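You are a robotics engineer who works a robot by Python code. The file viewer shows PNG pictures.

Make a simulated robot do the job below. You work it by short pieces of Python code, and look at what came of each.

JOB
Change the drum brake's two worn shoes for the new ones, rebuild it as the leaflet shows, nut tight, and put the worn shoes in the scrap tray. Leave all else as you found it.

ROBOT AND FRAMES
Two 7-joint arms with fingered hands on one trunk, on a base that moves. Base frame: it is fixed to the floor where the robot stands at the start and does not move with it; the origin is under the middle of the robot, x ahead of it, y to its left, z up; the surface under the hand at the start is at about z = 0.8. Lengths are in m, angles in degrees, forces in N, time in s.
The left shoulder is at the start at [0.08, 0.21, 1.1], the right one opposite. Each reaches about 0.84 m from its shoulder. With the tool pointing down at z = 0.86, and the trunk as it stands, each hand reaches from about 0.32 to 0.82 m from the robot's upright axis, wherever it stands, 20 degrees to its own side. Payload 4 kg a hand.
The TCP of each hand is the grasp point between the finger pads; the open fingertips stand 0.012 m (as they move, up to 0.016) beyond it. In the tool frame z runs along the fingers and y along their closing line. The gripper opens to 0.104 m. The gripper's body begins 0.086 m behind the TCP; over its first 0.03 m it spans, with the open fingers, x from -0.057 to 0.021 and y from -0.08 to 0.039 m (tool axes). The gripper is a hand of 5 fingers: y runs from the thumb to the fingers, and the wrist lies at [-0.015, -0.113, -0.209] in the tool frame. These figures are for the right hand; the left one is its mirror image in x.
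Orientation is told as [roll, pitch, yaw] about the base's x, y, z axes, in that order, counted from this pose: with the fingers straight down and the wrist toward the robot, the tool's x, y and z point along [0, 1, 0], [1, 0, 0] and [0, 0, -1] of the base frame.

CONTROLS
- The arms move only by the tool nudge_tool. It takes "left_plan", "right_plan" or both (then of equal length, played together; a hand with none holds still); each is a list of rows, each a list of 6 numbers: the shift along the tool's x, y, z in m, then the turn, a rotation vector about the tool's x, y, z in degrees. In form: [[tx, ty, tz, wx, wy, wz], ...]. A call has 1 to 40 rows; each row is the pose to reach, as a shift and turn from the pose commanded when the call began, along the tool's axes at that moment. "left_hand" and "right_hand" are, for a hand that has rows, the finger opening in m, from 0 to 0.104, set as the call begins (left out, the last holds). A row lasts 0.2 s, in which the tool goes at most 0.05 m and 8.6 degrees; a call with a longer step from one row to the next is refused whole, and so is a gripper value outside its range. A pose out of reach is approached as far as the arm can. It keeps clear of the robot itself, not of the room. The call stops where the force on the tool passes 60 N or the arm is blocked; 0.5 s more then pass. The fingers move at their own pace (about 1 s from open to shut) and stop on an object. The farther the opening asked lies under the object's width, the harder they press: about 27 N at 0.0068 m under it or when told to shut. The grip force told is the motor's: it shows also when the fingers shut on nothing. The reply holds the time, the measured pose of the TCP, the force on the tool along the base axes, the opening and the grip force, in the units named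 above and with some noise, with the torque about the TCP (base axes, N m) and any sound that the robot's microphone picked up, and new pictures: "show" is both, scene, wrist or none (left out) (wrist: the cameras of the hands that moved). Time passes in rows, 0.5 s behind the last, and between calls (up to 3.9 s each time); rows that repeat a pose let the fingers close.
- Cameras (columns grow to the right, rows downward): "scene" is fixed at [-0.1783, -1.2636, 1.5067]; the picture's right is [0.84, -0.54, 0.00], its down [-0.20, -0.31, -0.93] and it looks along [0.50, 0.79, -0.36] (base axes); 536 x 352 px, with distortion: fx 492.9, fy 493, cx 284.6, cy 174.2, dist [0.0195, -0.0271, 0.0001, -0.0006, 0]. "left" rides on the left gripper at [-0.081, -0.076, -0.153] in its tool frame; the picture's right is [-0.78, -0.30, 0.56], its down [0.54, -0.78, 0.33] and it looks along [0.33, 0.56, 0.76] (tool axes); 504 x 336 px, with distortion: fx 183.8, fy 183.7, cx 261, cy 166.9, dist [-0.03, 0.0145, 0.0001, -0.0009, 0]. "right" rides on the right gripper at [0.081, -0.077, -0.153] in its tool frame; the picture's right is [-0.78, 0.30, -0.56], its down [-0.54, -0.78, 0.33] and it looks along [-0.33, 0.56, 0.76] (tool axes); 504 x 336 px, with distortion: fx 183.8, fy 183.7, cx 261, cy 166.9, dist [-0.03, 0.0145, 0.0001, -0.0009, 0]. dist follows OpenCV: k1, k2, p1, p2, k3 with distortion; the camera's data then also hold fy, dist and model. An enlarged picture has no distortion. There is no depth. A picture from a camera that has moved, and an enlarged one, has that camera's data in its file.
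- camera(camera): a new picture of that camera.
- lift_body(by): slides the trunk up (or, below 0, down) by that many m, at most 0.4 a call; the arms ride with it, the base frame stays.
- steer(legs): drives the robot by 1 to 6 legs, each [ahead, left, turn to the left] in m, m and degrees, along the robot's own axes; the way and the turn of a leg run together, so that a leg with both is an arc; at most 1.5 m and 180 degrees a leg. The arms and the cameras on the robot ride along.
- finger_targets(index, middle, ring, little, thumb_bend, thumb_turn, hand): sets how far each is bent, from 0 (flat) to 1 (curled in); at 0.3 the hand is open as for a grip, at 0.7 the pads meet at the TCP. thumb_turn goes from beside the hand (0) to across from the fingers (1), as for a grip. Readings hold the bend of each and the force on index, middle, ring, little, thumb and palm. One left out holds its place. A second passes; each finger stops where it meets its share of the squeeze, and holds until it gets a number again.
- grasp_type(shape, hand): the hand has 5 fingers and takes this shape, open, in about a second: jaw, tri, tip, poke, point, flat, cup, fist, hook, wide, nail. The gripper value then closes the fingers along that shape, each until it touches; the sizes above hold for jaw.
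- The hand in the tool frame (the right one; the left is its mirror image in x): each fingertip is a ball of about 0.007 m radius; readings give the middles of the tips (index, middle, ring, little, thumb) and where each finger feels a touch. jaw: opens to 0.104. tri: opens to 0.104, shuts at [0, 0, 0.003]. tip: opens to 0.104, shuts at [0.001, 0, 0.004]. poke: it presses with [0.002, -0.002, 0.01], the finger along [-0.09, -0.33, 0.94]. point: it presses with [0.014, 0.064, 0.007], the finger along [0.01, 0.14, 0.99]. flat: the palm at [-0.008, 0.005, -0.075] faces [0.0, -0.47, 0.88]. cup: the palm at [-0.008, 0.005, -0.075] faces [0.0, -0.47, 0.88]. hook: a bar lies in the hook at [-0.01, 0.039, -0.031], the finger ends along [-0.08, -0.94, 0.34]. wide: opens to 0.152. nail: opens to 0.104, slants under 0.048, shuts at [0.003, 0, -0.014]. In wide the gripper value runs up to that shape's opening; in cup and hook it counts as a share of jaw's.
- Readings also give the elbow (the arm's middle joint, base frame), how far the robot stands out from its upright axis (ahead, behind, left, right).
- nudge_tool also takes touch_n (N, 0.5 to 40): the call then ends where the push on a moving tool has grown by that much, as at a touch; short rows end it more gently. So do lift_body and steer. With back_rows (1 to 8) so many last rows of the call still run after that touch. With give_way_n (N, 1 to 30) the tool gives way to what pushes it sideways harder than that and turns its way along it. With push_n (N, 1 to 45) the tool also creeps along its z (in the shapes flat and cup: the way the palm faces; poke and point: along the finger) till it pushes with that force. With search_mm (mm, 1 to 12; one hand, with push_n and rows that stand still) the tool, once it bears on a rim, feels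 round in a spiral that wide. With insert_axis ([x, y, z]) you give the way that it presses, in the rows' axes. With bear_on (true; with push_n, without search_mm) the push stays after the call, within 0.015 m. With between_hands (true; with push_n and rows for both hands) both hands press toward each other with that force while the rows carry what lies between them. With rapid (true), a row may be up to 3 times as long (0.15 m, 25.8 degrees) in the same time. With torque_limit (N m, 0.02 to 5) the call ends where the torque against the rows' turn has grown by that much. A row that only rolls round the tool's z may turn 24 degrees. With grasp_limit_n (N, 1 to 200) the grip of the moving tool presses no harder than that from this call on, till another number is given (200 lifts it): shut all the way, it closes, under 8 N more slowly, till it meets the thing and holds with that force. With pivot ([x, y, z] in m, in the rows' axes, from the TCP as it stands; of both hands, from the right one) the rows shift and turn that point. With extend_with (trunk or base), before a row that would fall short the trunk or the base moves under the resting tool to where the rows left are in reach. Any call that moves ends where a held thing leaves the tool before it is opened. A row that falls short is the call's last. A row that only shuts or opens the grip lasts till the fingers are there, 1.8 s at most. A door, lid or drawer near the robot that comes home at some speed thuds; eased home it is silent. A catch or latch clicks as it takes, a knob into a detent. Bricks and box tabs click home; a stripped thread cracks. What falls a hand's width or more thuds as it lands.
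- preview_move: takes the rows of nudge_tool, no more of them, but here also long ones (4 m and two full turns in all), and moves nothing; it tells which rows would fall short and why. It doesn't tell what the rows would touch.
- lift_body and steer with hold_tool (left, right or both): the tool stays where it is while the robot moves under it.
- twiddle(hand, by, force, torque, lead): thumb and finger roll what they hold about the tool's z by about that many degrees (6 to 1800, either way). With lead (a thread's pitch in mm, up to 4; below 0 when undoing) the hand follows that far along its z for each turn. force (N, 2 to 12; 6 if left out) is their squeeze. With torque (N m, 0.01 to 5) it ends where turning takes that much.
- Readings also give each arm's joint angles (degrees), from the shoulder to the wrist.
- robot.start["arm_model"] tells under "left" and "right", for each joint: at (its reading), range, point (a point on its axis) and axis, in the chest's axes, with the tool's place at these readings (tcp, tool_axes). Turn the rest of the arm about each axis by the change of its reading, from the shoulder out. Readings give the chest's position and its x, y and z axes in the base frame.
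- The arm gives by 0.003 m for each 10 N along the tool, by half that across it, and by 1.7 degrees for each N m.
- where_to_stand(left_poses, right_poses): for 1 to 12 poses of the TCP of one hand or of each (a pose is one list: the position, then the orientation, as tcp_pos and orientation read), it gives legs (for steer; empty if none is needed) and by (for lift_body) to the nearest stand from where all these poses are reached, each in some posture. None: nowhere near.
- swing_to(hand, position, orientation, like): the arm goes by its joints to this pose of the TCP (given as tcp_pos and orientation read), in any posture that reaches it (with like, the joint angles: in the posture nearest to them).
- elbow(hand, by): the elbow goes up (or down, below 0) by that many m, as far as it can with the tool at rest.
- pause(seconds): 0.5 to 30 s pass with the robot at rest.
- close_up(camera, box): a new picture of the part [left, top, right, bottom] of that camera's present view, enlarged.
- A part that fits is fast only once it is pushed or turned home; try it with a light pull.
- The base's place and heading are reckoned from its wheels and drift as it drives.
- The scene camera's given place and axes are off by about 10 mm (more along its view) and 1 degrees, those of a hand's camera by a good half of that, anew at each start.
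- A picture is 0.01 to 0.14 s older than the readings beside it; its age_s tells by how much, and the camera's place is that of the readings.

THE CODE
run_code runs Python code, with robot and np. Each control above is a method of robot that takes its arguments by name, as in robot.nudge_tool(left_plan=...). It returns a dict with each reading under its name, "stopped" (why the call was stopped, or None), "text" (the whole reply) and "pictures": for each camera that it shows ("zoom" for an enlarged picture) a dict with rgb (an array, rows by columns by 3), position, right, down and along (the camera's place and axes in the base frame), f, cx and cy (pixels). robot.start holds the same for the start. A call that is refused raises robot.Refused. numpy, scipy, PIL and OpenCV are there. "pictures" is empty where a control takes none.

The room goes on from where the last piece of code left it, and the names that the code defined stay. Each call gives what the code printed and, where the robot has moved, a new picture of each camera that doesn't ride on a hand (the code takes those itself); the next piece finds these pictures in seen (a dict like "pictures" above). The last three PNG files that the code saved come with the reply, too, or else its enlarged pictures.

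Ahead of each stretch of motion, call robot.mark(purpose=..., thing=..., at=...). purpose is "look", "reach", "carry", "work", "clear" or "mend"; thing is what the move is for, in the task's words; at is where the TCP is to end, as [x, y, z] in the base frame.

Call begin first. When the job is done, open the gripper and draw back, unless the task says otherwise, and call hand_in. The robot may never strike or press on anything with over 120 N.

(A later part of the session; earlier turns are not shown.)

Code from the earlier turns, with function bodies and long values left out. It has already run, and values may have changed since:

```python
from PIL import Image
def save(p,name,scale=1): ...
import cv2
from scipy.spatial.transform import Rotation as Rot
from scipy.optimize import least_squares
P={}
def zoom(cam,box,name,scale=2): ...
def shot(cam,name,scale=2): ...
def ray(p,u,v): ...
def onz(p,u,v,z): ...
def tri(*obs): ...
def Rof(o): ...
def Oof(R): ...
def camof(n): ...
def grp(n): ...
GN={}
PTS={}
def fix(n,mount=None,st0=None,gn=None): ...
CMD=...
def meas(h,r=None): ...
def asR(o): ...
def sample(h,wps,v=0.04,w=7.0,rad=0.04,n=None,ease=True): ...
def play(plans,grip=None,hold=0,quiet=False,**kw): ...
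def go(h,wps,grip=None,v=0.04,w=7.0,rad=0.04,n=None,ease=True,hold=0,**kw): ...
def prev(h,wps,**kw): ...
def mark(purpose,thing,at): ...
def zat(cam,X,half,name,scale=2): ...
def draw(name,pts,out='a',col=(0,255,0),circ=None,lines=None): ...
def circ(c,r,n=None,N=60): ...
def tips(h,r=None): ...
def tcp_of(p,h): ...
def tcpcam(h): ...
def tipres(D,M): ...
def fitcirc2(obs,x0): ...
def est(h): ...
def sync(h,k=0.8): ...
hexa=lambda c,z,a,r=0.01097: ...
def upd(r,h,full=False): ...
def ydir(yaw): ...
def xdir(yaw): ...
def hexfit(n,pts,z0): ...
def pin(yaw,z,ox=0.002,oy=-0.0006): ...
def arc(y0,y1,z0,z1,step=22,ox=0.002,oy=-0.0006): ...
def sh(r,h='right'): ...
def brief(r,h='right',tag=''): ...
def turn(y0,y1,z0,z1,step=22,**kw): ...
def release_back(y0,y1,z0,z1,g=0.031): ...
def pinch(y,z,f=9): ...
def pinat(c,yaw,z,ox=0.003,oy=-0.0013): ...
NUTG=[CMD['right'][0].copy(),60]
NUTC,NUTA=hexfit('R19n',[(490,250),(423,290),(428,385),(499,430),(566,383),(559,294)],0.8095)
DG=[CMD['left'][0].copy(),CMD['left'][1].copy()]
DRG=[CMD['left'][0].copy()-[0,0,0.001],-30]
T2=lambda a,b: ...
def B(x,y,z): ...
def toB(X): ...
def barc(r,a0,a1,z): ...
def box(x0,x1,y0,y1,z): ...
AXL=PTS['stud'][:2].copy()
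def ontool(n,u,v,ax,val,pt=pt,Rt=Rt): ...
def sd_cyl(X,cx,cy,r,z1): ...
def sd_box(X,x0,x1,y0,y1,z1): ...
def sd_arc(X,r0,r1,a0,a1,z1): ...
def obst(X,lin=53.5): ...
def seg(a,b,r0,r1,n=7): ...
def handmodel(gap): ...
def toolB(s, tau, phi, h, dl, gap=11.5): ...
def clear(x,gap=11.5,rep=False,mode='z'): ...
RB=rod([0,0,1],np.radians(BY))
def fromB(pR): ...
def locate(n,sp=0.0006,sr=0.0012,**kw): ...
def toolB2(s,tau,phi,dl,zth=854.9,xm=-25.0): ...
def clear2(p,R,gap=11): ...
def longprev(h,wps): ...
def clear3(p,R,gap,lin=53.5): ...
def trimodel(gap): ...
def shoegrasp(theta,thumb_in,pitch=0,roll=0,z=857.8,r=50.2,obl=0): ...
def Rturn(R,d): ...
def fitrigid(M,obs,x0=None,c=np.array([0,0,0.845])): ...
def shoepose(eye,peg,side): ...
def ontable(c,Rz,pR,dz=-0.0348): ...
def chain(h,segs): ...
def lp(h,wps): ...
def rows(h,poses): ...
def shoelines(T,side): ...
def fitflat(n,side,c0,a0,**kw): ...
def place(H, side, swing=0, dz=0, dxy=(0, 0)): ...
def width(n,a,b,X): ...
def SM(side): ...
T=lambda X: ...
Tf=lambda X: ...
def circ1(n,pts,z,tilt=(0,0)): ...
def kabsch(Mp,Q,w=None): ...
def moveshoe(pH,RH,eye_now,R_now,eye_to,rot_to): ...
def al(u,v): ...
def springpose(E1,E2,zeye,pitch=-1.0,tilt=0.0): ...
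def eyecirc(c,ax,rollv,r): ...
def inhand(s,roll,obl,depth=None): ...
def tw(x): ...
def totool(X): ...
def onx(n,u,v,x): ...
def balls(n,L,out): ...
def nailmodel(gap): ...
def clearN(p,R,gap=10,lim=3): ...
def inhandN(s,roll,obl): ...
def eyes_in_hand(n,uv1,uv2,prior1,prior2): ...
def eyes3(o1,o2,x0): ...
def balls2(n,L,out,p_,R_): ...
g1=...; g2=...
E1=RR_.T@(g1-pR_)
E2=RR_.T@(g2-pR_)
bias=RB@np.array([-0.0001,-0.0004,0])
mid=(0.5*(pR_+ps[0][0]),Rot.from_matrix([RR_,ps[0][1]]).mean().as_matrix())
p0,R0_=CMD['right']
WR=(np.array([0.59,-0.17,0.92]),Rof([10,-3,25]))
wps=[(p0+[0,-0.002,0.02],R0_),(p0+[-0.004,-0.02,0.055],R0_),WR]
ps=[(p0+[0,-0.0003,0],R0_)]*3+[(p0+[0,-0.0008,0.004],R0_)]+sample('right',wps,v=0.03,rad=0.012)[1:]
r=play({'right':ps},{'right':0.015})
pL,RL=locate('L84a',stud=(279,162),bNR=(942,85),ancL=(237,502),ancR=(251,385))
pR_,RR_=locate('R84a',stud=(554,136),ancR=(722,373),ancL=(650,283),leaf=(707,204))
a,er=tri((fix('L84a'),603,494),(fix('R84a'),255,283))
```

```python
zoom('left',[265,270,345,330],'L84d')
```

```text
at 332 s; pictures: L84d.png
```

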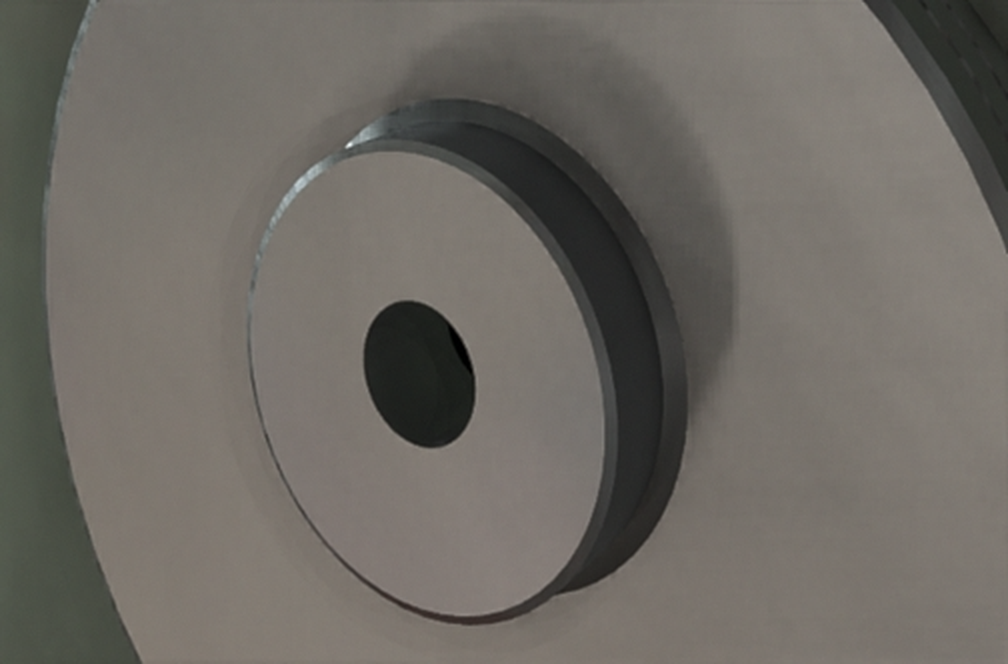

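```python
bo=[(364,360),(372,322),(390,304),(410,300),(435,308),(455,328),(470,362),(475,392),(467,427),(450,444),(432,448),(405,440),(380,413),(368,388)]
def circz(n,pts,z):
    q=np.array([onz(fix(n),u,v,z) for u,v in pts]); s=least_squares(lambda x:np.hypot(q[:,0]-x[0],q[:,1]-x[1])-x[2],np.r_[q[:,:2].mean(0),0.005],x_scale=0.001)
    print(n,z,s.x.round(5),'max res mm',(np.abs(s.fun).max()*1000).round(2)); return s.x
hb=[(252,330),(262,250),(300,193),(385,151),(470,178),(540,250),(590,350),(604,430),(590,520),(545,590),(475,616),(400,600),(320,535),(270,440)]
for z in(0.850,0.852): xb=circz('L84d',bo,z); circz('L84d',hb,z)
cD=xb[:2]
RD=Rof([0,0,-40]); pD=np.r_[cD,0.847]
wps=[(pD+[0,-0.005,0.045],RD),(pD+[0,0,0.022],RD)]
print(lp('left',wps+[(pD,RD),(pD+[0,0,0.12],RD),((0.648,-0.002,0.965),Rof([0,0,-45])),DG]))
```

```text
L84d 0.85 [0.6228 0.273  0.0064] max res mm 0.18
L84d 0.85 [0.6229 0.2732 0.02  ] max res mm 0.38
L84d 0.852 [0.6219 0.2725 0.0063] max res mm 0.18
L84d 0.852 [0.622  0.2727 0.0198] max res mm 0.38
every row is in reach
at 332 s; pictures: scene
```

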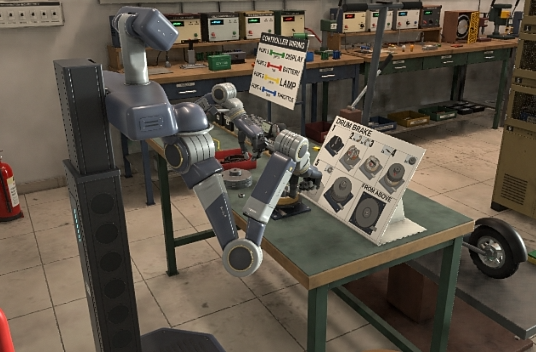

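```python
pD=np.r_[cD,0.8475]-0.0009*RD[:,1]
wps=[(pD+[0,-0.008,0.045],RD),(pD+[0,0,0.012],RD)]
mark('reach','drum',pD)
r=go('left',wps,grip=0.062,v=0.03,rad=0.02); sh(r,'left')
zoom('left',[215,140,345,280],'L85t')
```

```text
t 333.4 stopped: None
  left pos [0.6203, 0.2742, 0.8606] ori [-0.2, -0.1, -39.8] F [0.1, -0.6, 0.1] M [-0.01, 0.02, -0.01] gap 0.0601 grip 0.1 ff [0.0, 0.0, 0.0, 0.1, 0.0, 0.0]
  + left joints allow a turn about the tool's z of [190.0, -60.0]
    meas-cmd mm [-0.9  1.2  1.1] deg [-0.22  0.05  0.2 ] q [70.4, 49.4, -72.9, 120.9, 61.6, -84.6, -3.9] chest z 1.1038
    tips [-0.009, 0.0364, 0.0037] [-0.0002, -0.0389, 0.0026] touch None meanF None
at 333 s; pictures: scene, L85t.png
```

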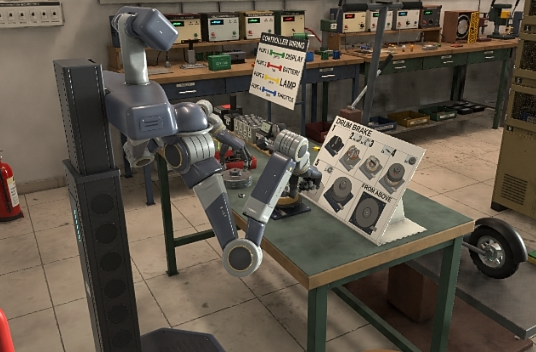

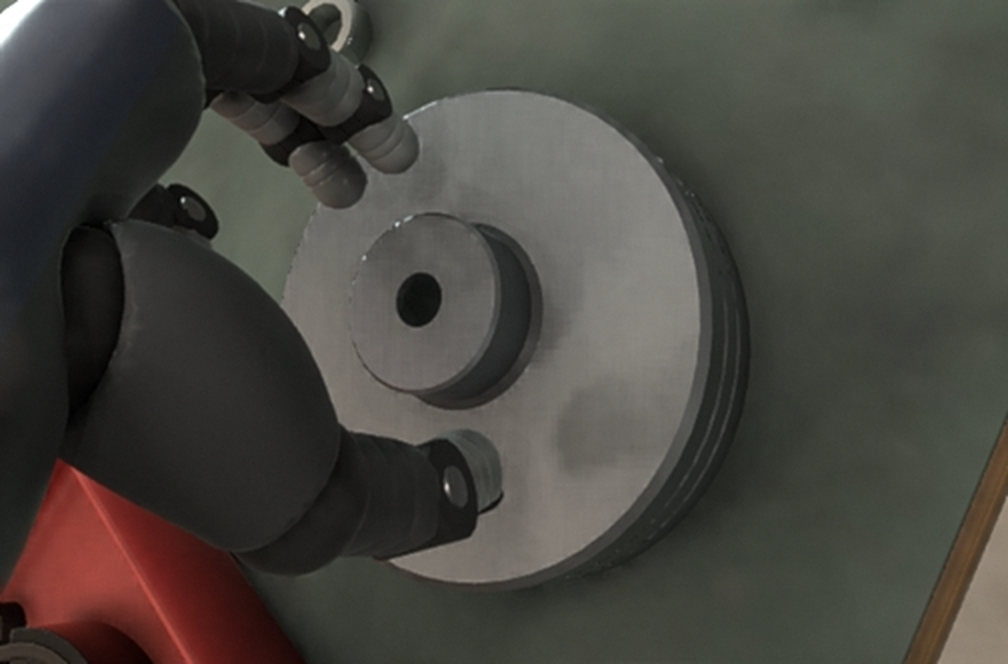

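```python
p85,R85=tcp_of(P['L85t'],'left'); print(p85,Oof(R85))
hb2=[(352,300),(360,265),(385,230),(425,214),(465,226),(490,260),(497,295),(488,335),(462,372),(420,390),(385,381),(360,348)]
for z in(0.850,0.852): x=circz('L85t',hb2,z); print(onz(fix('L85t'),419,299,z))
print(tri((fix('L84d'),420,374),(fix('L85t'),419,299)))
cD=onz(fix('L85t'),419,299,0.8515)[:2]
pD=np.r_[cD,0.8468]-0.0009*RD[:,1]; print(pD-p85)
CMD['left']=[p85.copy(),R85.copy()]
r=play({'left':[(p85+(pD-p85)*np.array(k),RD) for k in((0.7,0.7,0.3),(1,1,0.7),(1,1,0.93),(1,1,1))]},touch_n=4); sh(r,'left')
r=play({'left':[tuple(CMD['left'])]},{'left':0.0},grasp_limit_n=22); sh(r,'left')
zoom('left',[215,140,345,280],'L86t')
```

```text
[0.6205 0.2721 0.8604] [ -0.2301  -0.0738 -39.8749]
L85t 0.85 [0.623  0.2714 0.0203] max res mm 0.63
[0.6232 0.2716 0.85  ]
L85t 0.852 [0.6216 0.2712 0.0201] max res mm 0.62
[0.6218 0.2714 0.852 ]
(array([0.6204, 0.2715, 0.8545]), [0.0004, 0.0004])
[ 0.001  -0.     -0.0136]
t 334.6 stopped: None
  left pos [0.6208, 0.2741, 0.8474] ori [0.2, 0.0, -39.9] F [0.8, 0.0, 0.5] M [0.04, 0.02, -0.01] gap 0.0601 grip 0.1 ff [0.0, 0.0, 0.0, 0.0, 0.0, 0.0]
  + left joints allow a turn about the tool's z of [190.0, -70.0]
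    meas-cmd mm [-0.6  2.1  0.6] deg [ 0.15 -0.13  0.1 ] q [71.6, 47.4, -75.5, 120.4, 59.0, -83.2, -5.6] chest z 1.1038
    tips [-0.009, 0.0364, 0.0037] [-0.0002, -0.0389, 0.0026] touch None meanF None
t 336.3 stopped: None
  left pos [0.6207, 0.2739, 0.8475] ori [0.2, 0.0, -39.9] F [0.4, 0.1, -0.3] M [0.01, 0.06, -0.04] gap 0.0319 grip 22.4 ff [9.9, 9.2, 0.0, 0.1, 19.7, 0.0]
  + left_mean force [0.21, -0.2, 0.14]
  + left_touch [[-0.0071, 0.0197, 0.0035], [0.0073, 0.0193, 0.0042], None, None, [0.0007, -0.0207, 0.0033]]
  + right_mean force [-0.12, -0.14, 0.0]
  + left joints allow a turn about the tool's z of [190.0, -70.0]
    meas-cmd mm [-0.7  1.9  0.7] deg [ 0.15 -0.13  0.1 ] q [71.6, 47.4, -75.5, 120.4, 59.0, -83.2, -5.6] chest z 1.1038
    tips [-0.0087, 0.023, 0.0042] [0.0004, -0.0266, 0.0034] touch [[-0.0071, 0.0197, 0.0035], [0.0073, 0.0193, 0.0042], None, None, [0.0007, -0.0207, 0.0033]] meanF [0.21, -0.2, 0.14]
at 336 s; pictures: scene, L86t.png
```

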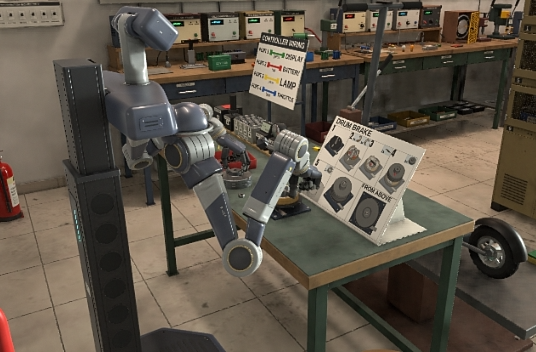

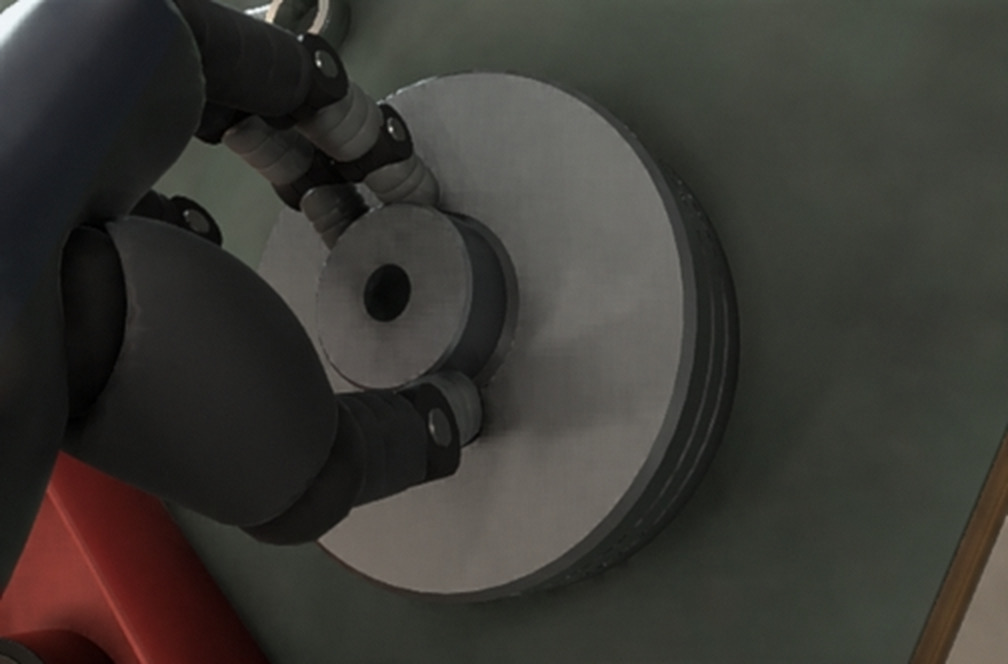

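```python
p86,R86=tcp_of(P['L86t'],'left'); print(p86,Oof(R86))
HB=R86.T@(onz(fix('L86t'),387,293,0.8515)-p86); print('bore top in tool',HB*1000)
CMD['left']=[p86.copy(),R86.copy()]
RD2=Rof([0,0,-45])
ph=np.r_[(PTS['stud']-RD2@HB)[:2],0.960]
wps=[(p86+[0,0,0.04],None),((0.632,0.16,0.968),None),(ph+[0,0,0.008],RD2),(ph,RD2)]
mark('carry','drum',np.r_[ph[:2],0.8845])
r=go('left',wps,v=0.025,rad=0.03); sh(r,'left')
zoom('left',[200,110,380,280],'L87t')
zat('right',B(0,0,0.90),60,'R87a')
```

```text
[0.6215 0.2725 0.8463] [  0.1895   0.0611 -39.7964]
bore top in tool [ 0.2265  0.0741 -5.2172]
t 339.9 stopped: None
  left pos [0.6465, -0.0022, 0.961] ori [0.2, 0.1, -45.1] F [-0.5, -0.9, -5.8] M [-0.01, -0.03, -0.03] gap 0.0309 grip 22.1 ff [10.3, 9.5, 0.1, 0.0, 20.2, 0.0]
  + left_touch [[-0.0074, 0.0189, 0.0045], [0.0081, 0.0191, 0.0048], None, None, [0.0003, -0.0217, 0.0029]]
  + left joints allow a turn about the tool's z of [130.0, -110.0]
    meas-cmd mm [-1.7  0.7  1. ] deg [ 0.21 -0.07 -0.1 ] q [8.0, 78.8, -64.8, 98.7, 58.1, -87.0, 36.2] chest z 1.1031
    tips [-0.01, 0.0222, 0.0039] [0.0004, -0.0266, 0.0034] touch [[-0.0074, 0.0189, 0.0045], [0.0081, 0.0191, 0.0048], None, None, [0.0003, -0.0217, 0.0029]] meanF None
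at 340 s; pictures: scene, L87t.png, R87a.png
```

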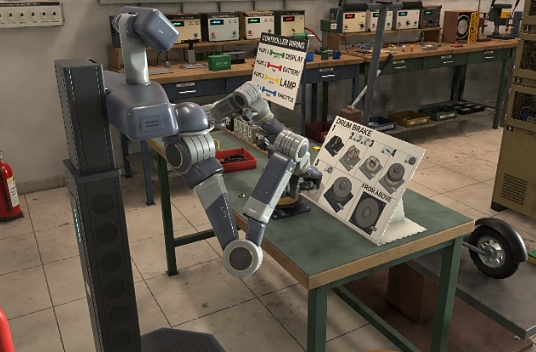

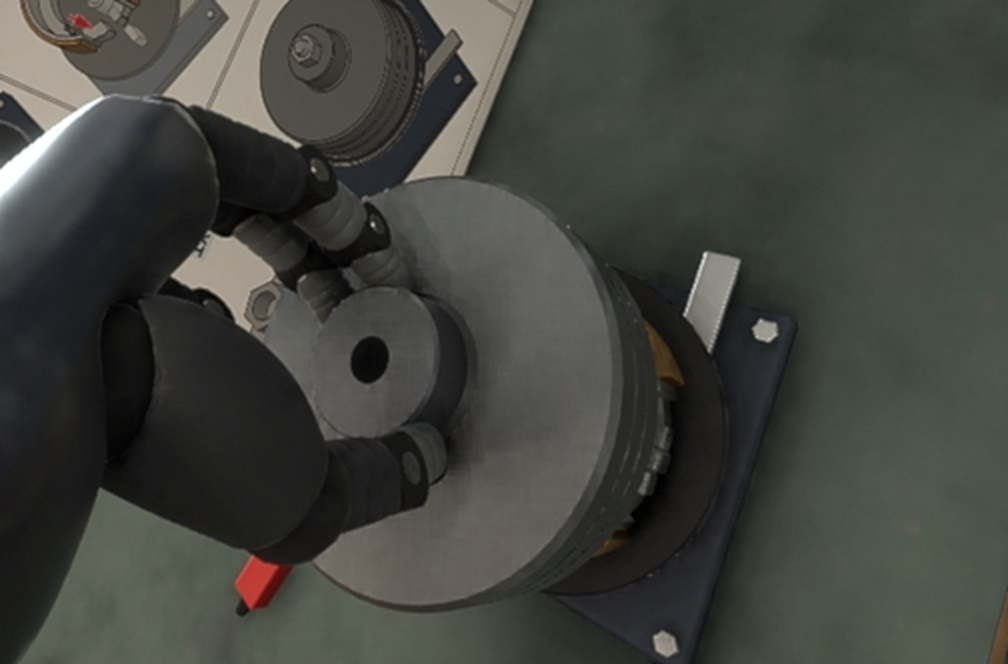

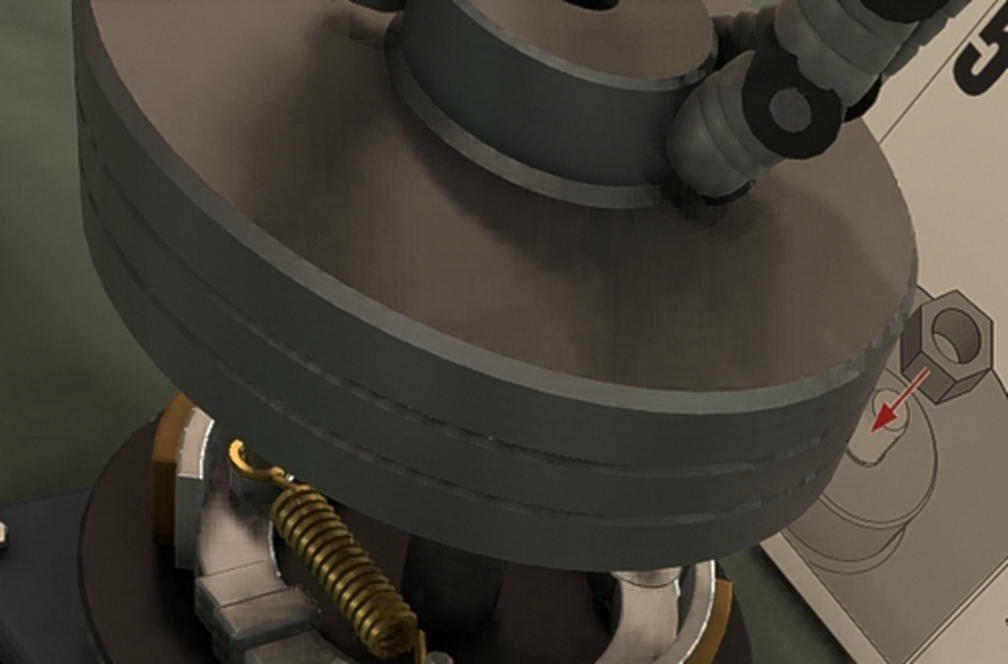

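```python
zat('right',B(0,0,0.90),105,'R87w')
zat('right',B(0,0,0.963),24,'R87h')
zat('left',B(0,0,0.963),32,'L87h')
print(grp('R87w'),grp('R84a'),GN[grp('R84a')])
```

```text
('R', np.float64(0.4907), np.float64(-0.1608), np.float64(1.078)) ('R', np.float64(0.4904), np.float64(-0.1607), np.float64(1.0783)) [ 0.0004  0.0005  0.0011  0.0004 -0.0008 -0.0004]
at 340 s; pictures: R87w.png, R87h.png, L87h.png
```

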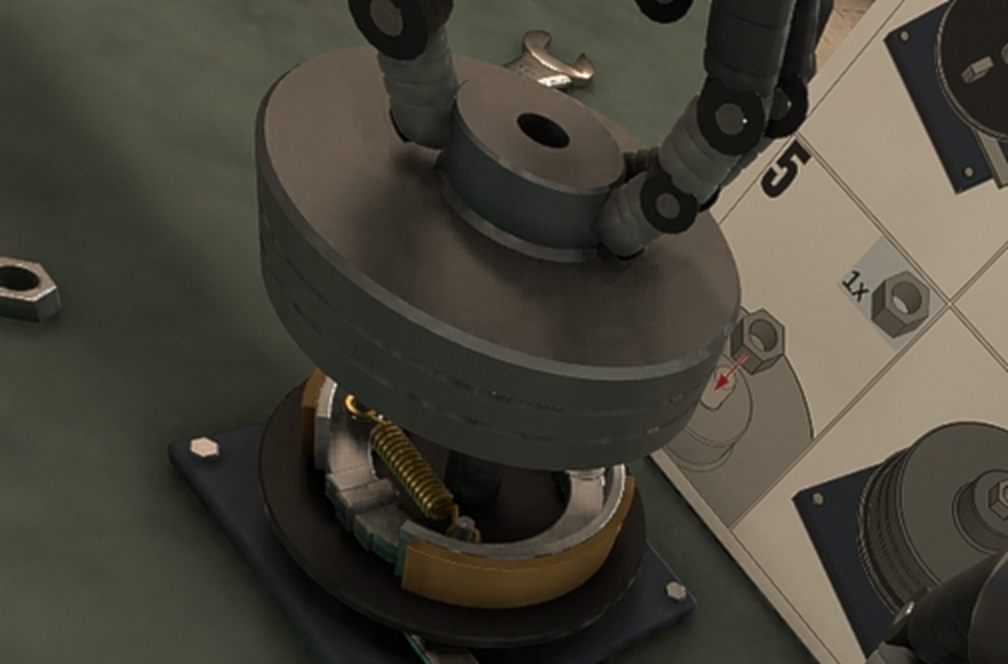

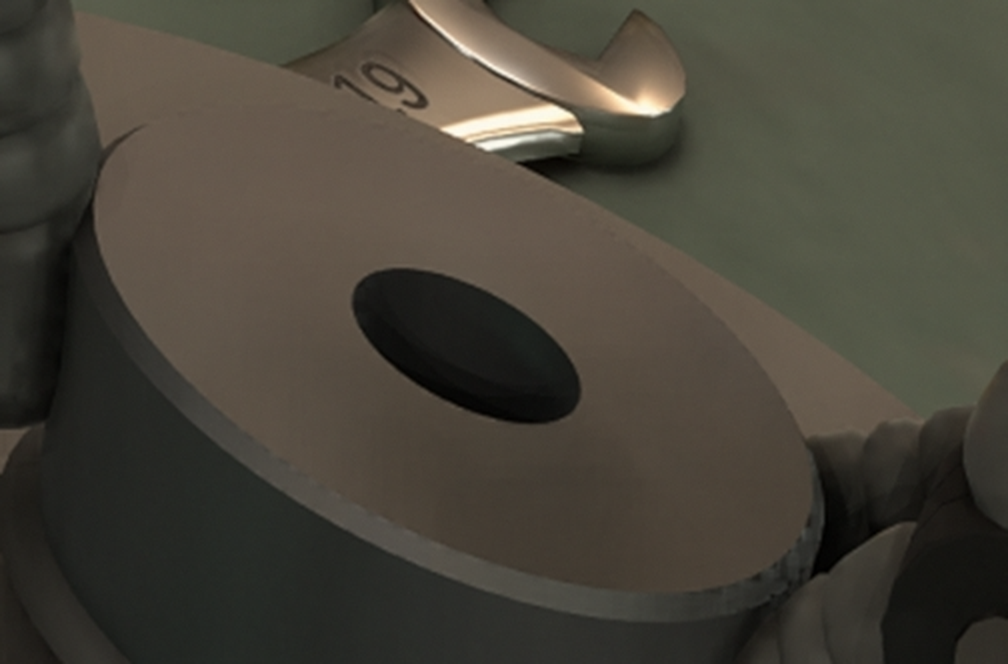

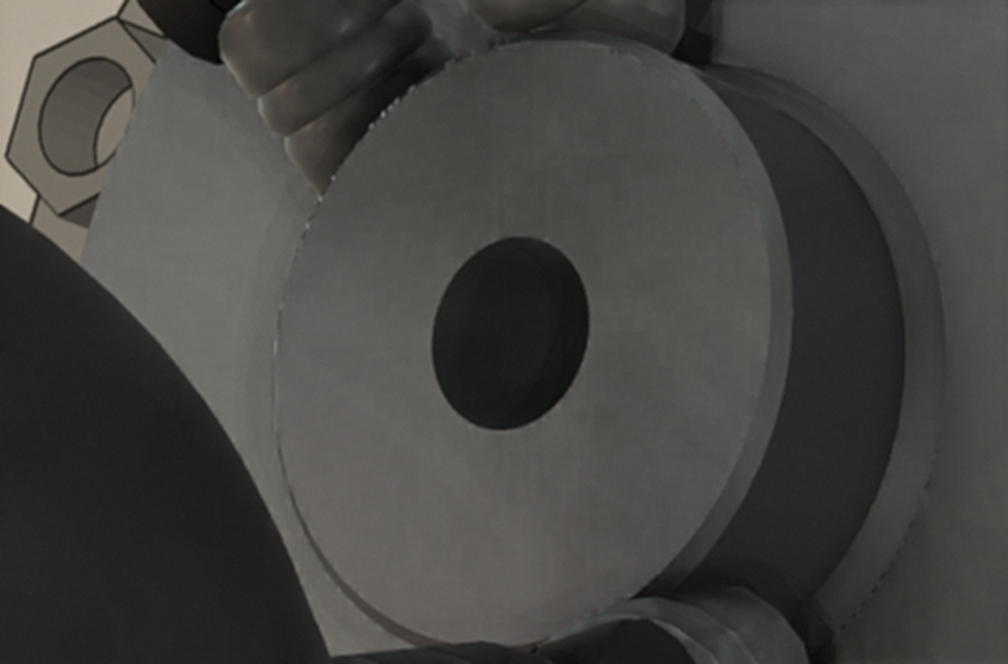

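```python
pR_,RR_=locate('R87w',bNL=(204,446),bFR=(676,591),pegR=(466,522),leaf=(648,455))
pL,RL=locate('L87t',bNR=(765,330),bNL=(665,643),lv2=(706,251),lv1=(741,258))
bt,er=tri((fix('R87h'),466,345),(fix('L87h'),510,333)); print('bore top',bt,er,'in tool',RL.T@(bt-pL)*1000,'stud',PTS['stud'],AXL)
zoom('left',[215,140,345,280],'L87u')
A=np.asarray(P['L86t']['rgb']).astype(float).mean(2); Bm=np.asarray(P['L87u']['rgb']).astype(float).mean(2)
def edge(im):
    g=cv2.GaussianBlur(im,(0,0),1.0); e=np.hypot(cv2.Sobel(g,cv2.CV_64F,1,0),cv2.Sobel(g,cv2.CV_64F,0,1)); return np.clip(e/np.percentile(e,97)*255,0,255)
Image.fromarray(np.dstack([edge(A),edge(Bm),edge(Bm)*0]).astype(np.uint8)).resize((1008,664),Image.LANCZOS).save('a.png')
def fitdisc(obs,c0,r0):
    def f(x):
        n=Rot.from_rotvec([x[4],x[5],0]).apply([0,0,1]); out=[]
        for nm,pts in obs:
            for u,v in pts:
                o,d=ray(fix(nm),u,v); q=o+d*((x[:3]-o)@n)/(d@n); out.append((np.linalg.norm(q-x[:3])-x[3])*1000)
        return out
    s=least_squares(f,np.r_[c0,r0,0,0],x_scale=0.001,loss='soft_l1',f_scale=0.3); print('disc',s.x[:4].round(4),np.degrees(s.x[4:]).round(2),s.fun.round(1)); return s.x
xd=fitdisc([('L87t',[(470,180),(540,209),(590,272),(610,350),(608,420),(590,480),(550,545),(490,590),(420,604),(350,585)]),('R87a',[(93,0),(122,78),(178,160),(260,233),(400,317),(550,370),(680,388),(780,380),(870,338)])],bt-[0,0,0.018],0.06)
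```

```text
locate R87w tcp [ 0.5922 -0.1676  0.9201] [10.1  -3.75 26.21] res [ 16.7  15.8  10.   15.8  12.7  15.1 -55.7 -69.3]
locate L87t tcp [ 0.6462 -0.0025  0.9602] [  0.08   0.22 -45.02] res [ 0.2  1.  -0.2 -0.2  0.3  0.1 -0.3  0.7]
bore top [ 0.6408 -0.0019  0.9701] [0.0013, 0.0013] in tool [-3.4572 -4.3048 -9.9072] stud [ 0.6484 -0.0028  0.9022] [ 0.6485 -0.0028]
disc [ 0.6429 -0.0021  0.9518  0.057 ] [-1.69 -4.56] [ 0.   0.7  0.  -1.1 -1.3 -1.2 -0.5  0.   0.1 -0.1  2.9  1.3  0.7  0.  -0.1  0.   0.1  0.2 -0.7]
at 340 s; pictures: L87u.png, a.png
```

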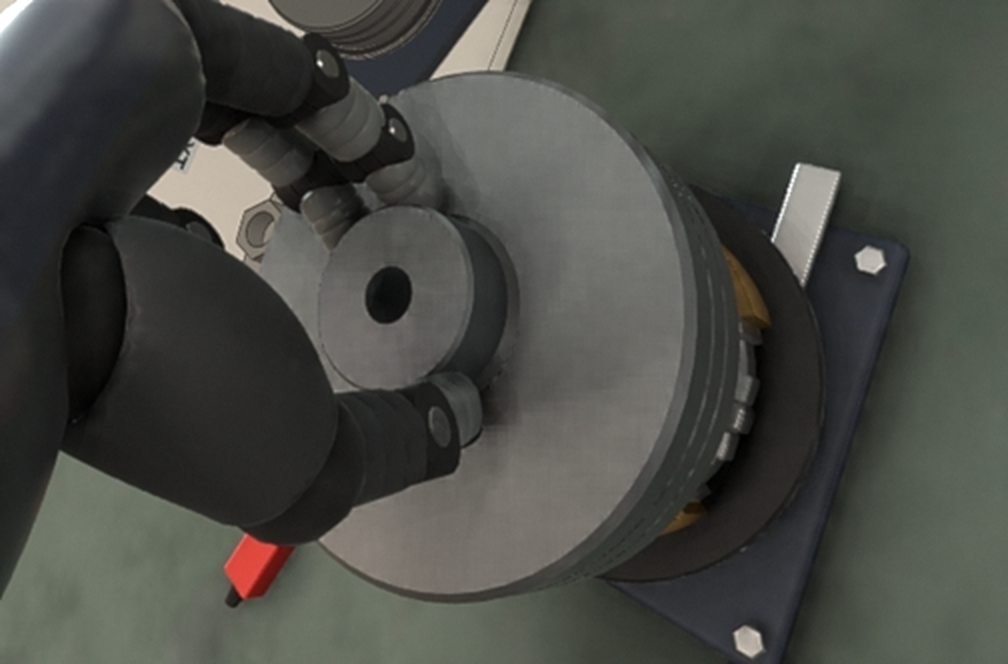

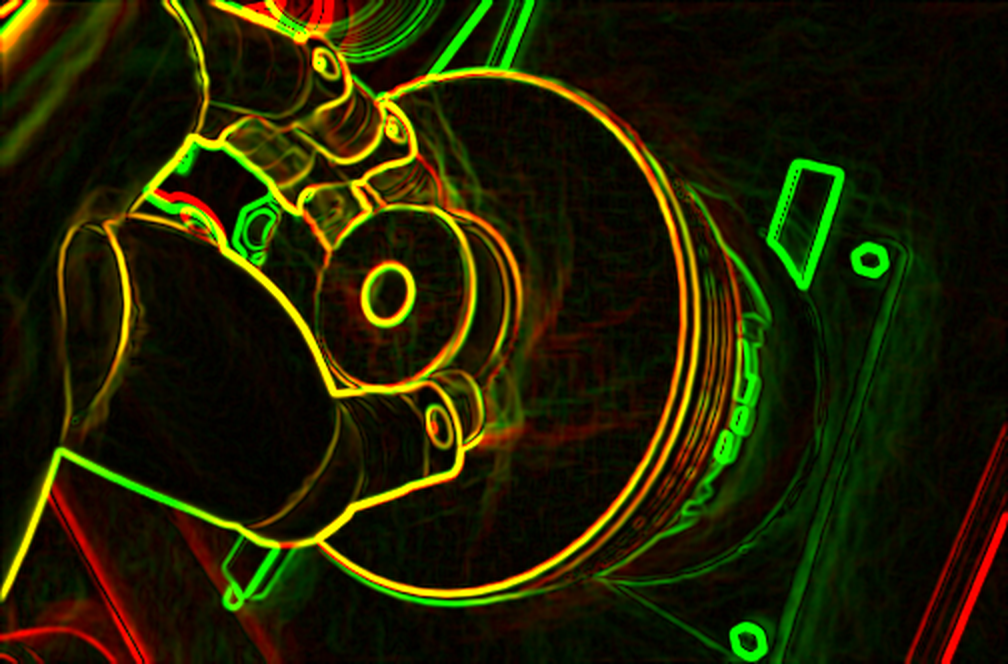

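```python
pR_,RR_=locate('R87w',bNL=(204,446),bFR=(676,591),pegR=(466,522))
bt,er=tri((fix('R87h'),466,345),(fix('L87h'),510,333)); print('bore top',bt,er,'in tool',RL.T@(bt-pL)*1000,'stud',PTS['stud'],AXL)
xd=fitdisc([('L87t',[(470,180),(540,209),(590,272),(610,350),(608,420),(590,480),(550,545),(490,590),(420,604),(350,585)]),('R87a',[(93,0),(122,78),(178,160),(260,233),(400,317),(550,370),(680,388),(780,380),(870,338)])],bt-[0,0,0.018],0.06)
print(pL+RL@HB)
```

```text
locate R87w tcp [ 0.5914 -0.172   0.9189] [ 9.86 -3.24 25.29] res [-0.2  0.3  0.7 -0.6  0.1 -1.6]
bore top [ 0.647  -0.0019  0.9633] [0.0004, 0.0004] in tool [ 0.9621  0.1558 -3.0379] stud [ 0.6484 -0.0028  0.9022] [ 0.6485 -0.0028]
disc [ 0.6472 -0.0022  0.946   0.059 ] [-0.75 -2.15] [ 0.   0.6  0.2 -0.5 -0.4 -0.3  0.3  0.6  0.2 -0.2 -0.  -0.4  0.   0.   0.1  0.1 -0.   0.  -0.3]
[ 0.6465 -0.0024  0.9654]
at 340 s; pictures: none, as the robot has not moved
```

```python
CMD['left']=[pL.copy(),RL.copy()]
HB2=RL.T@(np.array([0.6469,-0.0021,0.964])-pL)
RD2=Rof([0.1,0.1,-45])
ph=np.r_[(np.r_[AXL,0]-RD2@HB2)[:2],0.928]
r=play({'left':[(np.r_[ph[:2],z],RD2) for z in(0.956,0.946,0.936,0.930,0.928)]}); sh(r,'left')
zoom('left',[200,110,380,280],'L88t')
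zat('right',B(0,0,0.90),105,'R88w')
zat('right',B(0,0,0.932),24,'R88h')
zat('left',B(0,0,0.932),32,'L88h')
save(P['L88t'],'a.png',2)
```

```text
t 341.3 stopped: None
  left pos [0.649, -0.0026, 0.9293] ori [0.2, 0.1, -45.1] F [-0.1, 0.0, -5.1] M [0.03, -0.02, 0.03] gap 0.0309 grip 22.0 ff [10.4, 9.6, 0.1, 0.0, 20.3, 0.1]
  + left_touch [[-0.008, 0.019, 0.0047], [0.0088, 0.0188, 0.0044], None, None, [0.0003, -0.0211, 0.0033]]
  + left joints allow a turn about the tool's z of [130.0, -140.0]
    meas-cmd mm [1.2 0.6 1.3] deg [ 0.07 -0.07 -0.1 ] q [9.1, 74.4, -68.1, 99.4, 54.1, -83.9, 35.9] chest z 1.1031
    tips [-0.01, 0.0222, 0.0039] [0.0004, -0.0266, 0.0034] touch [[-0.008, 0.019, 0.0047], [0.0088, 0.0188, 0.0044], None, None, [0.0003, -0.0211, 0.0033]] meanF None
at 341 s; pictures: scene, R88h.png, L88h.png, a.png
```

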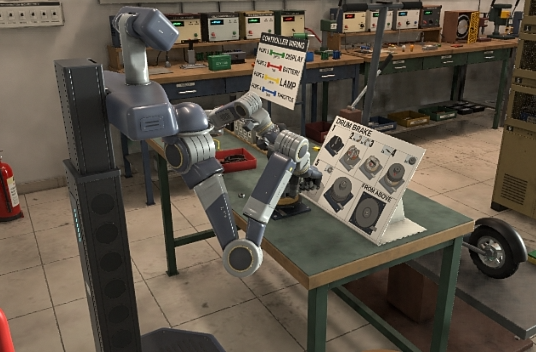

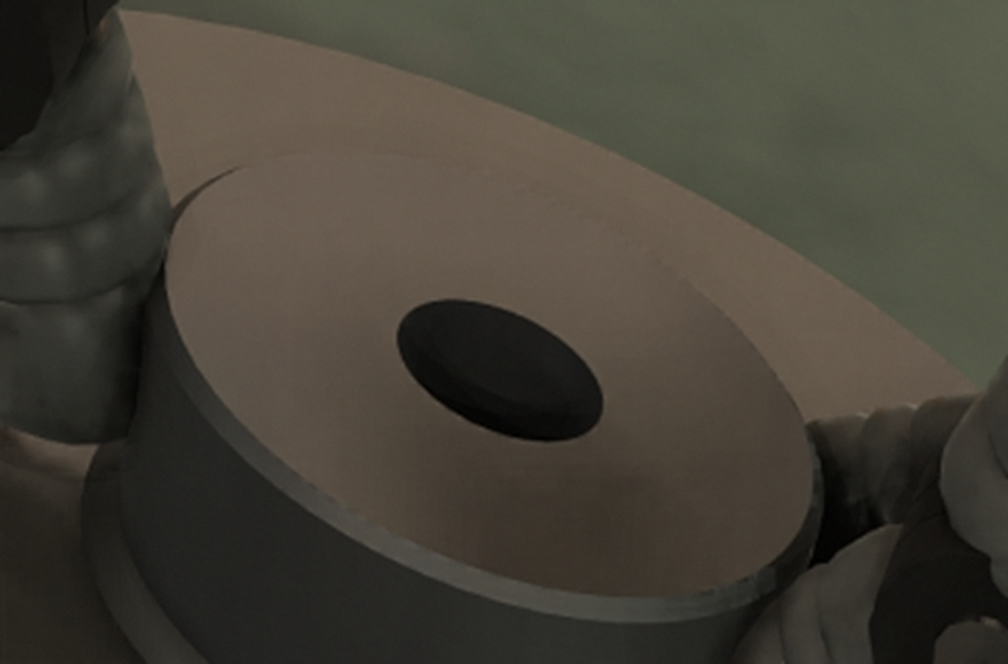

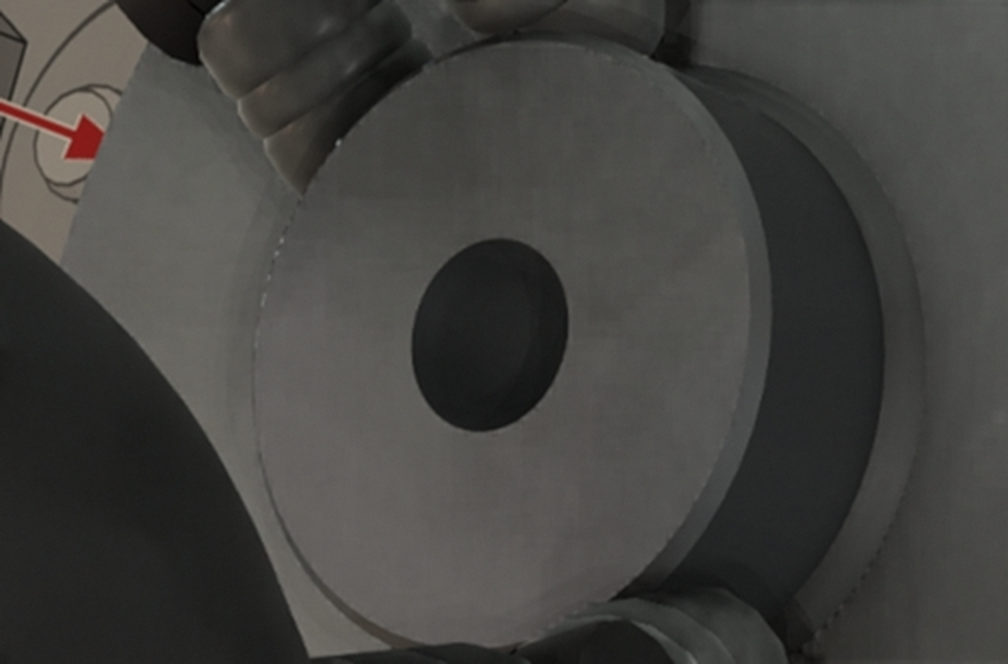

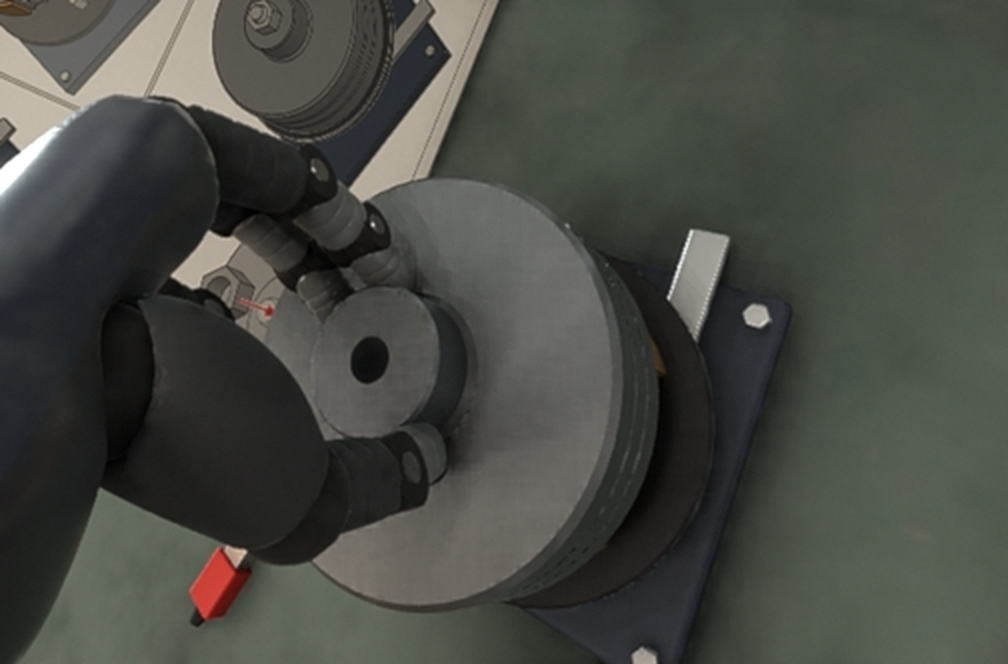

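```python
pR_,RR_=locate('R88w',bNL=(204,446),bFR=(676,591)) if False else (None,None)
save(P['R88w'],'b.png',2)
pL,RL=locate('L88t',bNR=(757,316),bNL=(645,659),lv2=(691,229),lv1=(731,235))
print(grp('R88w'),grp('R87w'))
```

```text
locate L88t tcp [ 0.6479 -0.0031  0.9283] [  0.11   0.18 -45.01] res [ 0.1 -1.1  0.1  0.8  1.9 -0.9 -0.6  0.7]
('R', np.float64(0.4907), np.float64(-0.1612), np.float64(1.0779)) ('R', np.float64(0.4907), np.float64(-0.1608), np.float64(1.078))
at 341 s; pictures: b.png
```

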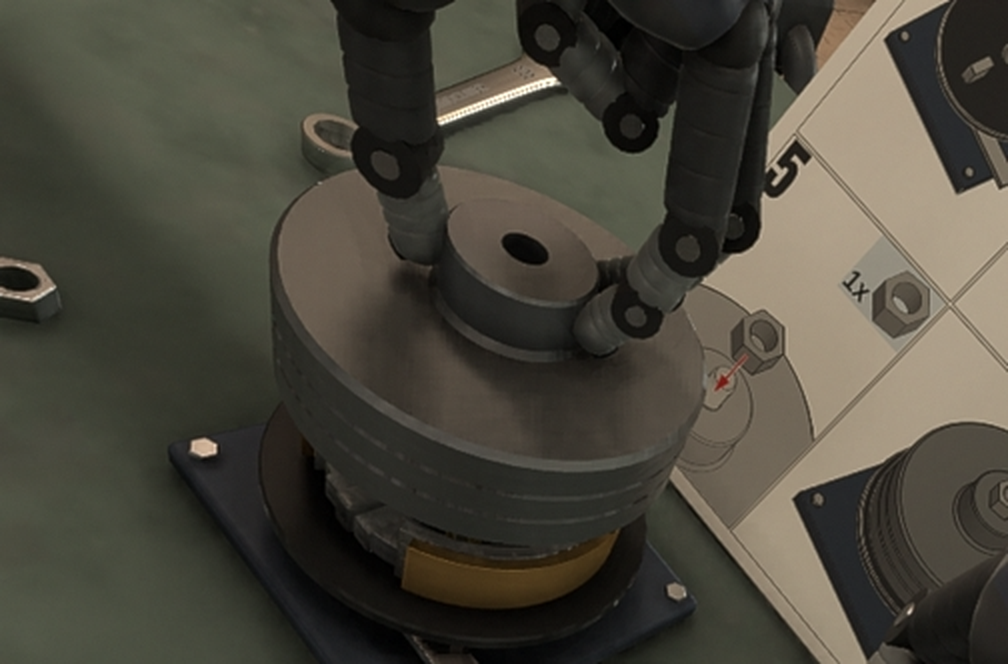

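```python
pR_,RR_=locate('R88w',bNL=(203.5,446.5),bFR=(676,591.5))
bt,er=tri((fix('R88h'),500,370),(fix('L88h'),490,334)); print('bore top',bt,er,'in tool',RL.T@(bt-pL)*1000)
d=np.r_[AXL-bt[:2],0]; print(d)
CMD['left']=[pL.copy(),RL.copy()]
d=np.clip(d,-0.001,0.001)
zs=(0.927,0.9245,0.922,0.9195,0.917,0.913,0.908,0.904,0.900,0.895,0.890,0.887,0.885,0.8835,0.882)
mark('work','drum onto the spindle',np.r_[pL[:2],0.8845])
r=play({'left':[(np.r_[(pL+d)[:2],z],RL) for z in zs]},touch_n=5); sh(r,'left')
zoom('left',[200,110,380,280],'L89t')
zat('right',B(0,0,0.88),80,'R89w')
```

```text
locate R88w tcp [ 0.5914 -0.1725  0.9187] [ 9.88 -3.25 25.29] res [-0.1 -0.5  0.8 -1.2]
bore top [ 0.6493 -0.0025  0.9305] [0.0003, 0.0003] in tool [ 1.357   0.6117 -2.2034]
[-0.0009 -0.0002  0.    ]
t 344.8 stopped: stopped in row 15 (left hand): the force on the tool changed by as much as was asked; the commanded pose now lies on the row's line, as far along as the tool got
  left pos [0.6474, -0.0031, 0.8865] ori [0.3, 0.1, -45.1] F [0.4, 1.8, -3.5] M [-0.04, -0.02, 0.0] gap 0.03 grip 22.1 ff [10.7, 11.4, 0.0, 0.1, 20.9, 0.0]
  + left_touch [[-0.0064, 0.0183, 0.0041], [0.0067, 0.019, 0.0045], None, None, [-0.0004, -0.0216, 0.0028]]
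  + left joints allow a turn about the tool's z of [140.0, -160.0]
  + stopped in row 15 (left hand) the force on the tool changed by as much as was asked; the commanded pose now lies on the row's line, as far along as the tool got
    meas-cmd mm [0. 0. 0.] deg [ 0.07 -0.19 -0.09] q [10.6, 68.9, -72.8, 99.6, 48.9, -79.4, 35.7] chest z 1.1028
    tips [-0.0095, 0.0227, 0.0037] [0.0004, -0.0266, 0.0034] touch [[-0.0064, 0.0183, 0.0041], [0.0067, 0.019, 0.0045], None, None, [-0.0004, -0.0216, 0.0028]] meanF None
at 345 s; pictures: scene, L89t.png, R89w.png
```

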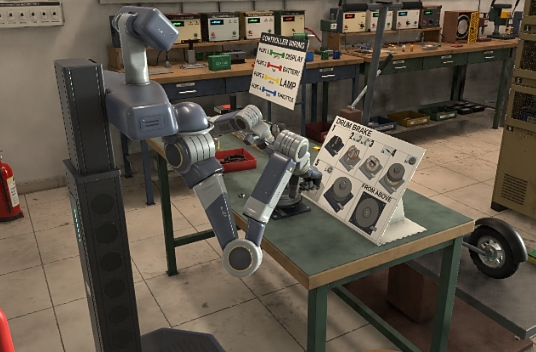

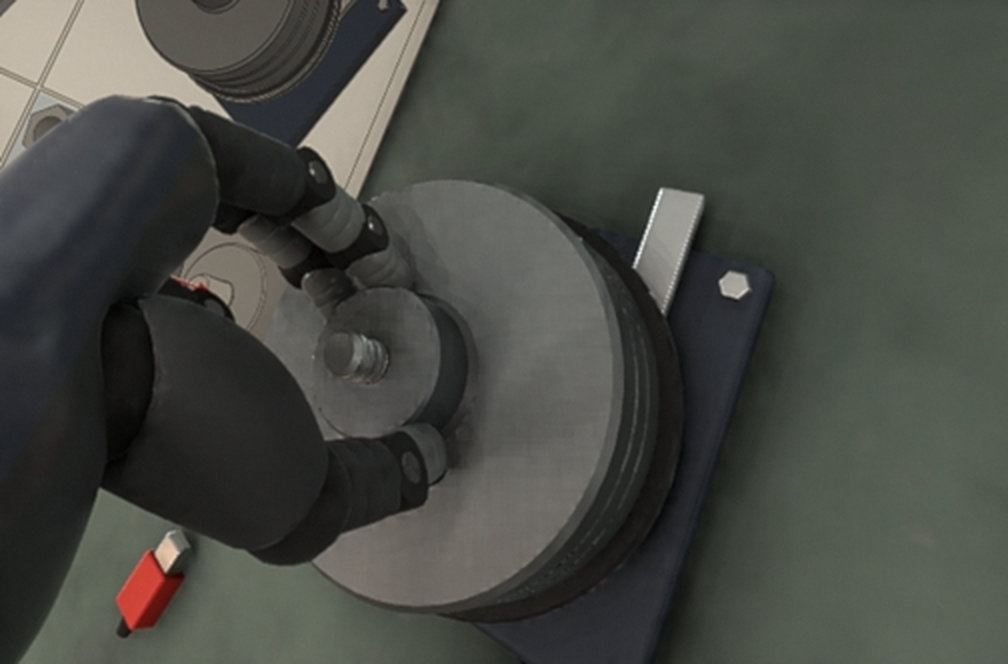

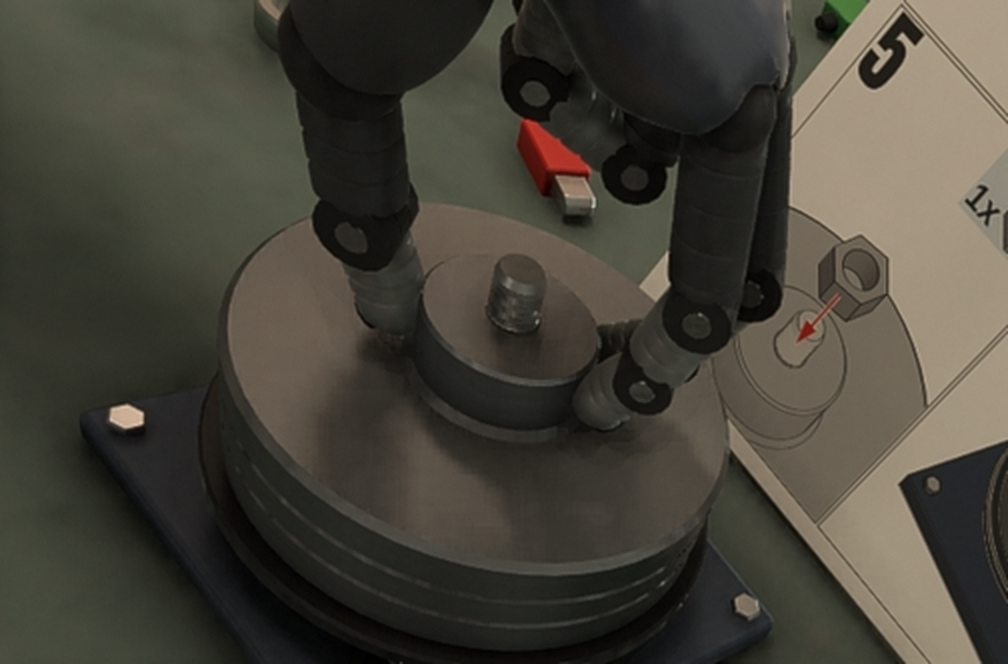

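```python
pR_,RR_=locate('R89w',bNL=(127,416),bFR=(747,605),stud=(519,269))
pL,RL=locate('L89t',bNR=(735,285),lv2=(660,187),lv1=(705,193),stud=(338,354))
hbR=[(424,300),(440,340),(480,368),(530,380),(570,373),(595,350)]
hbL=[(315,365),(322,325),(345,297),(385,288),(420,305),(437,345),(430,385),(405,420),(365,434),(330,415)]
print(fitcirc2([('R89w',hbR),('L89t',hbL)],np.r_[AXL,0.889,0.02]))
for z in(0.888,0.889,0.890): circz('R89w',hbR,z)
for y in(57.5,117.5):
    print(y,lp('right',[((0.58,-0.05,0.96),Rof([0,0,(25+y)/2])),((0.577,0.149,0.90),Rof([0,0,y])),((0.577,0.149,0.793),Rof([0,0,y])),((0.577,0.149,0.92),Rof([0,0,y])),(pin(140,0.92),Rof([0,0,140])),(pin(140,0.889),Rof([0,0,140])),(pin(50,0.889),Rof([0,0,50])),(pin(-38,0.889),Rof([0,0,-38]))]))
print(NUTC,NUTG)
```

```text
locate R89w tcp [ 0.5914 -0.1723  0.9191] [ 9.92 -3.24 25.28] res [-1.5  0.2 -0.7 -0.1  2.8 -1.4]
locate L89t tcp [ 0.6481 -0.0039  0.8852] [  0.11   0.32 -45.06] res [-0.7  0.1  2.1  0.6 -1.   1.8  1.6 -0.5]
(array([ 0.6478, -0.0043,  0.8894,  0.0199]), np.float64(0.0011418904909757978))
R89w 0.888 [ 0.648  -0.0035  0.0197] max res mm 0.46
R89w 0.889 [ 0.6472 -0.0043  0.0196] max res mm 0.46
R89w 0.89 [ 0.6463 -0.0051  0.0195] max res mm 0.45
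57.5 right hand would fall short: row 2, 3, 4, 5, 6, 7, 8 (row 2: the arm would meet the other arm; short by 0.145 m and 12.0 degrees; the last pose is in reach with the trunk moved by -0.1 m; with extend_with the robot looks for a place from which the rows are in reach)
117.5 right hand would fall short: row 2, 3, 4, 5, 8 (row 2: the arm would meet the other arm; short by 0.152 m and 34.0 degrees; the last pose is in reach with the trunk moved by -0.1 m; with extend_with the robot looks for a place from which the rows are in reach)
[0.5768 0.1493 0.8095] [array([0.5811, 0.15  , 0.7928]), 60]
at 345 s; pictures: scene
```

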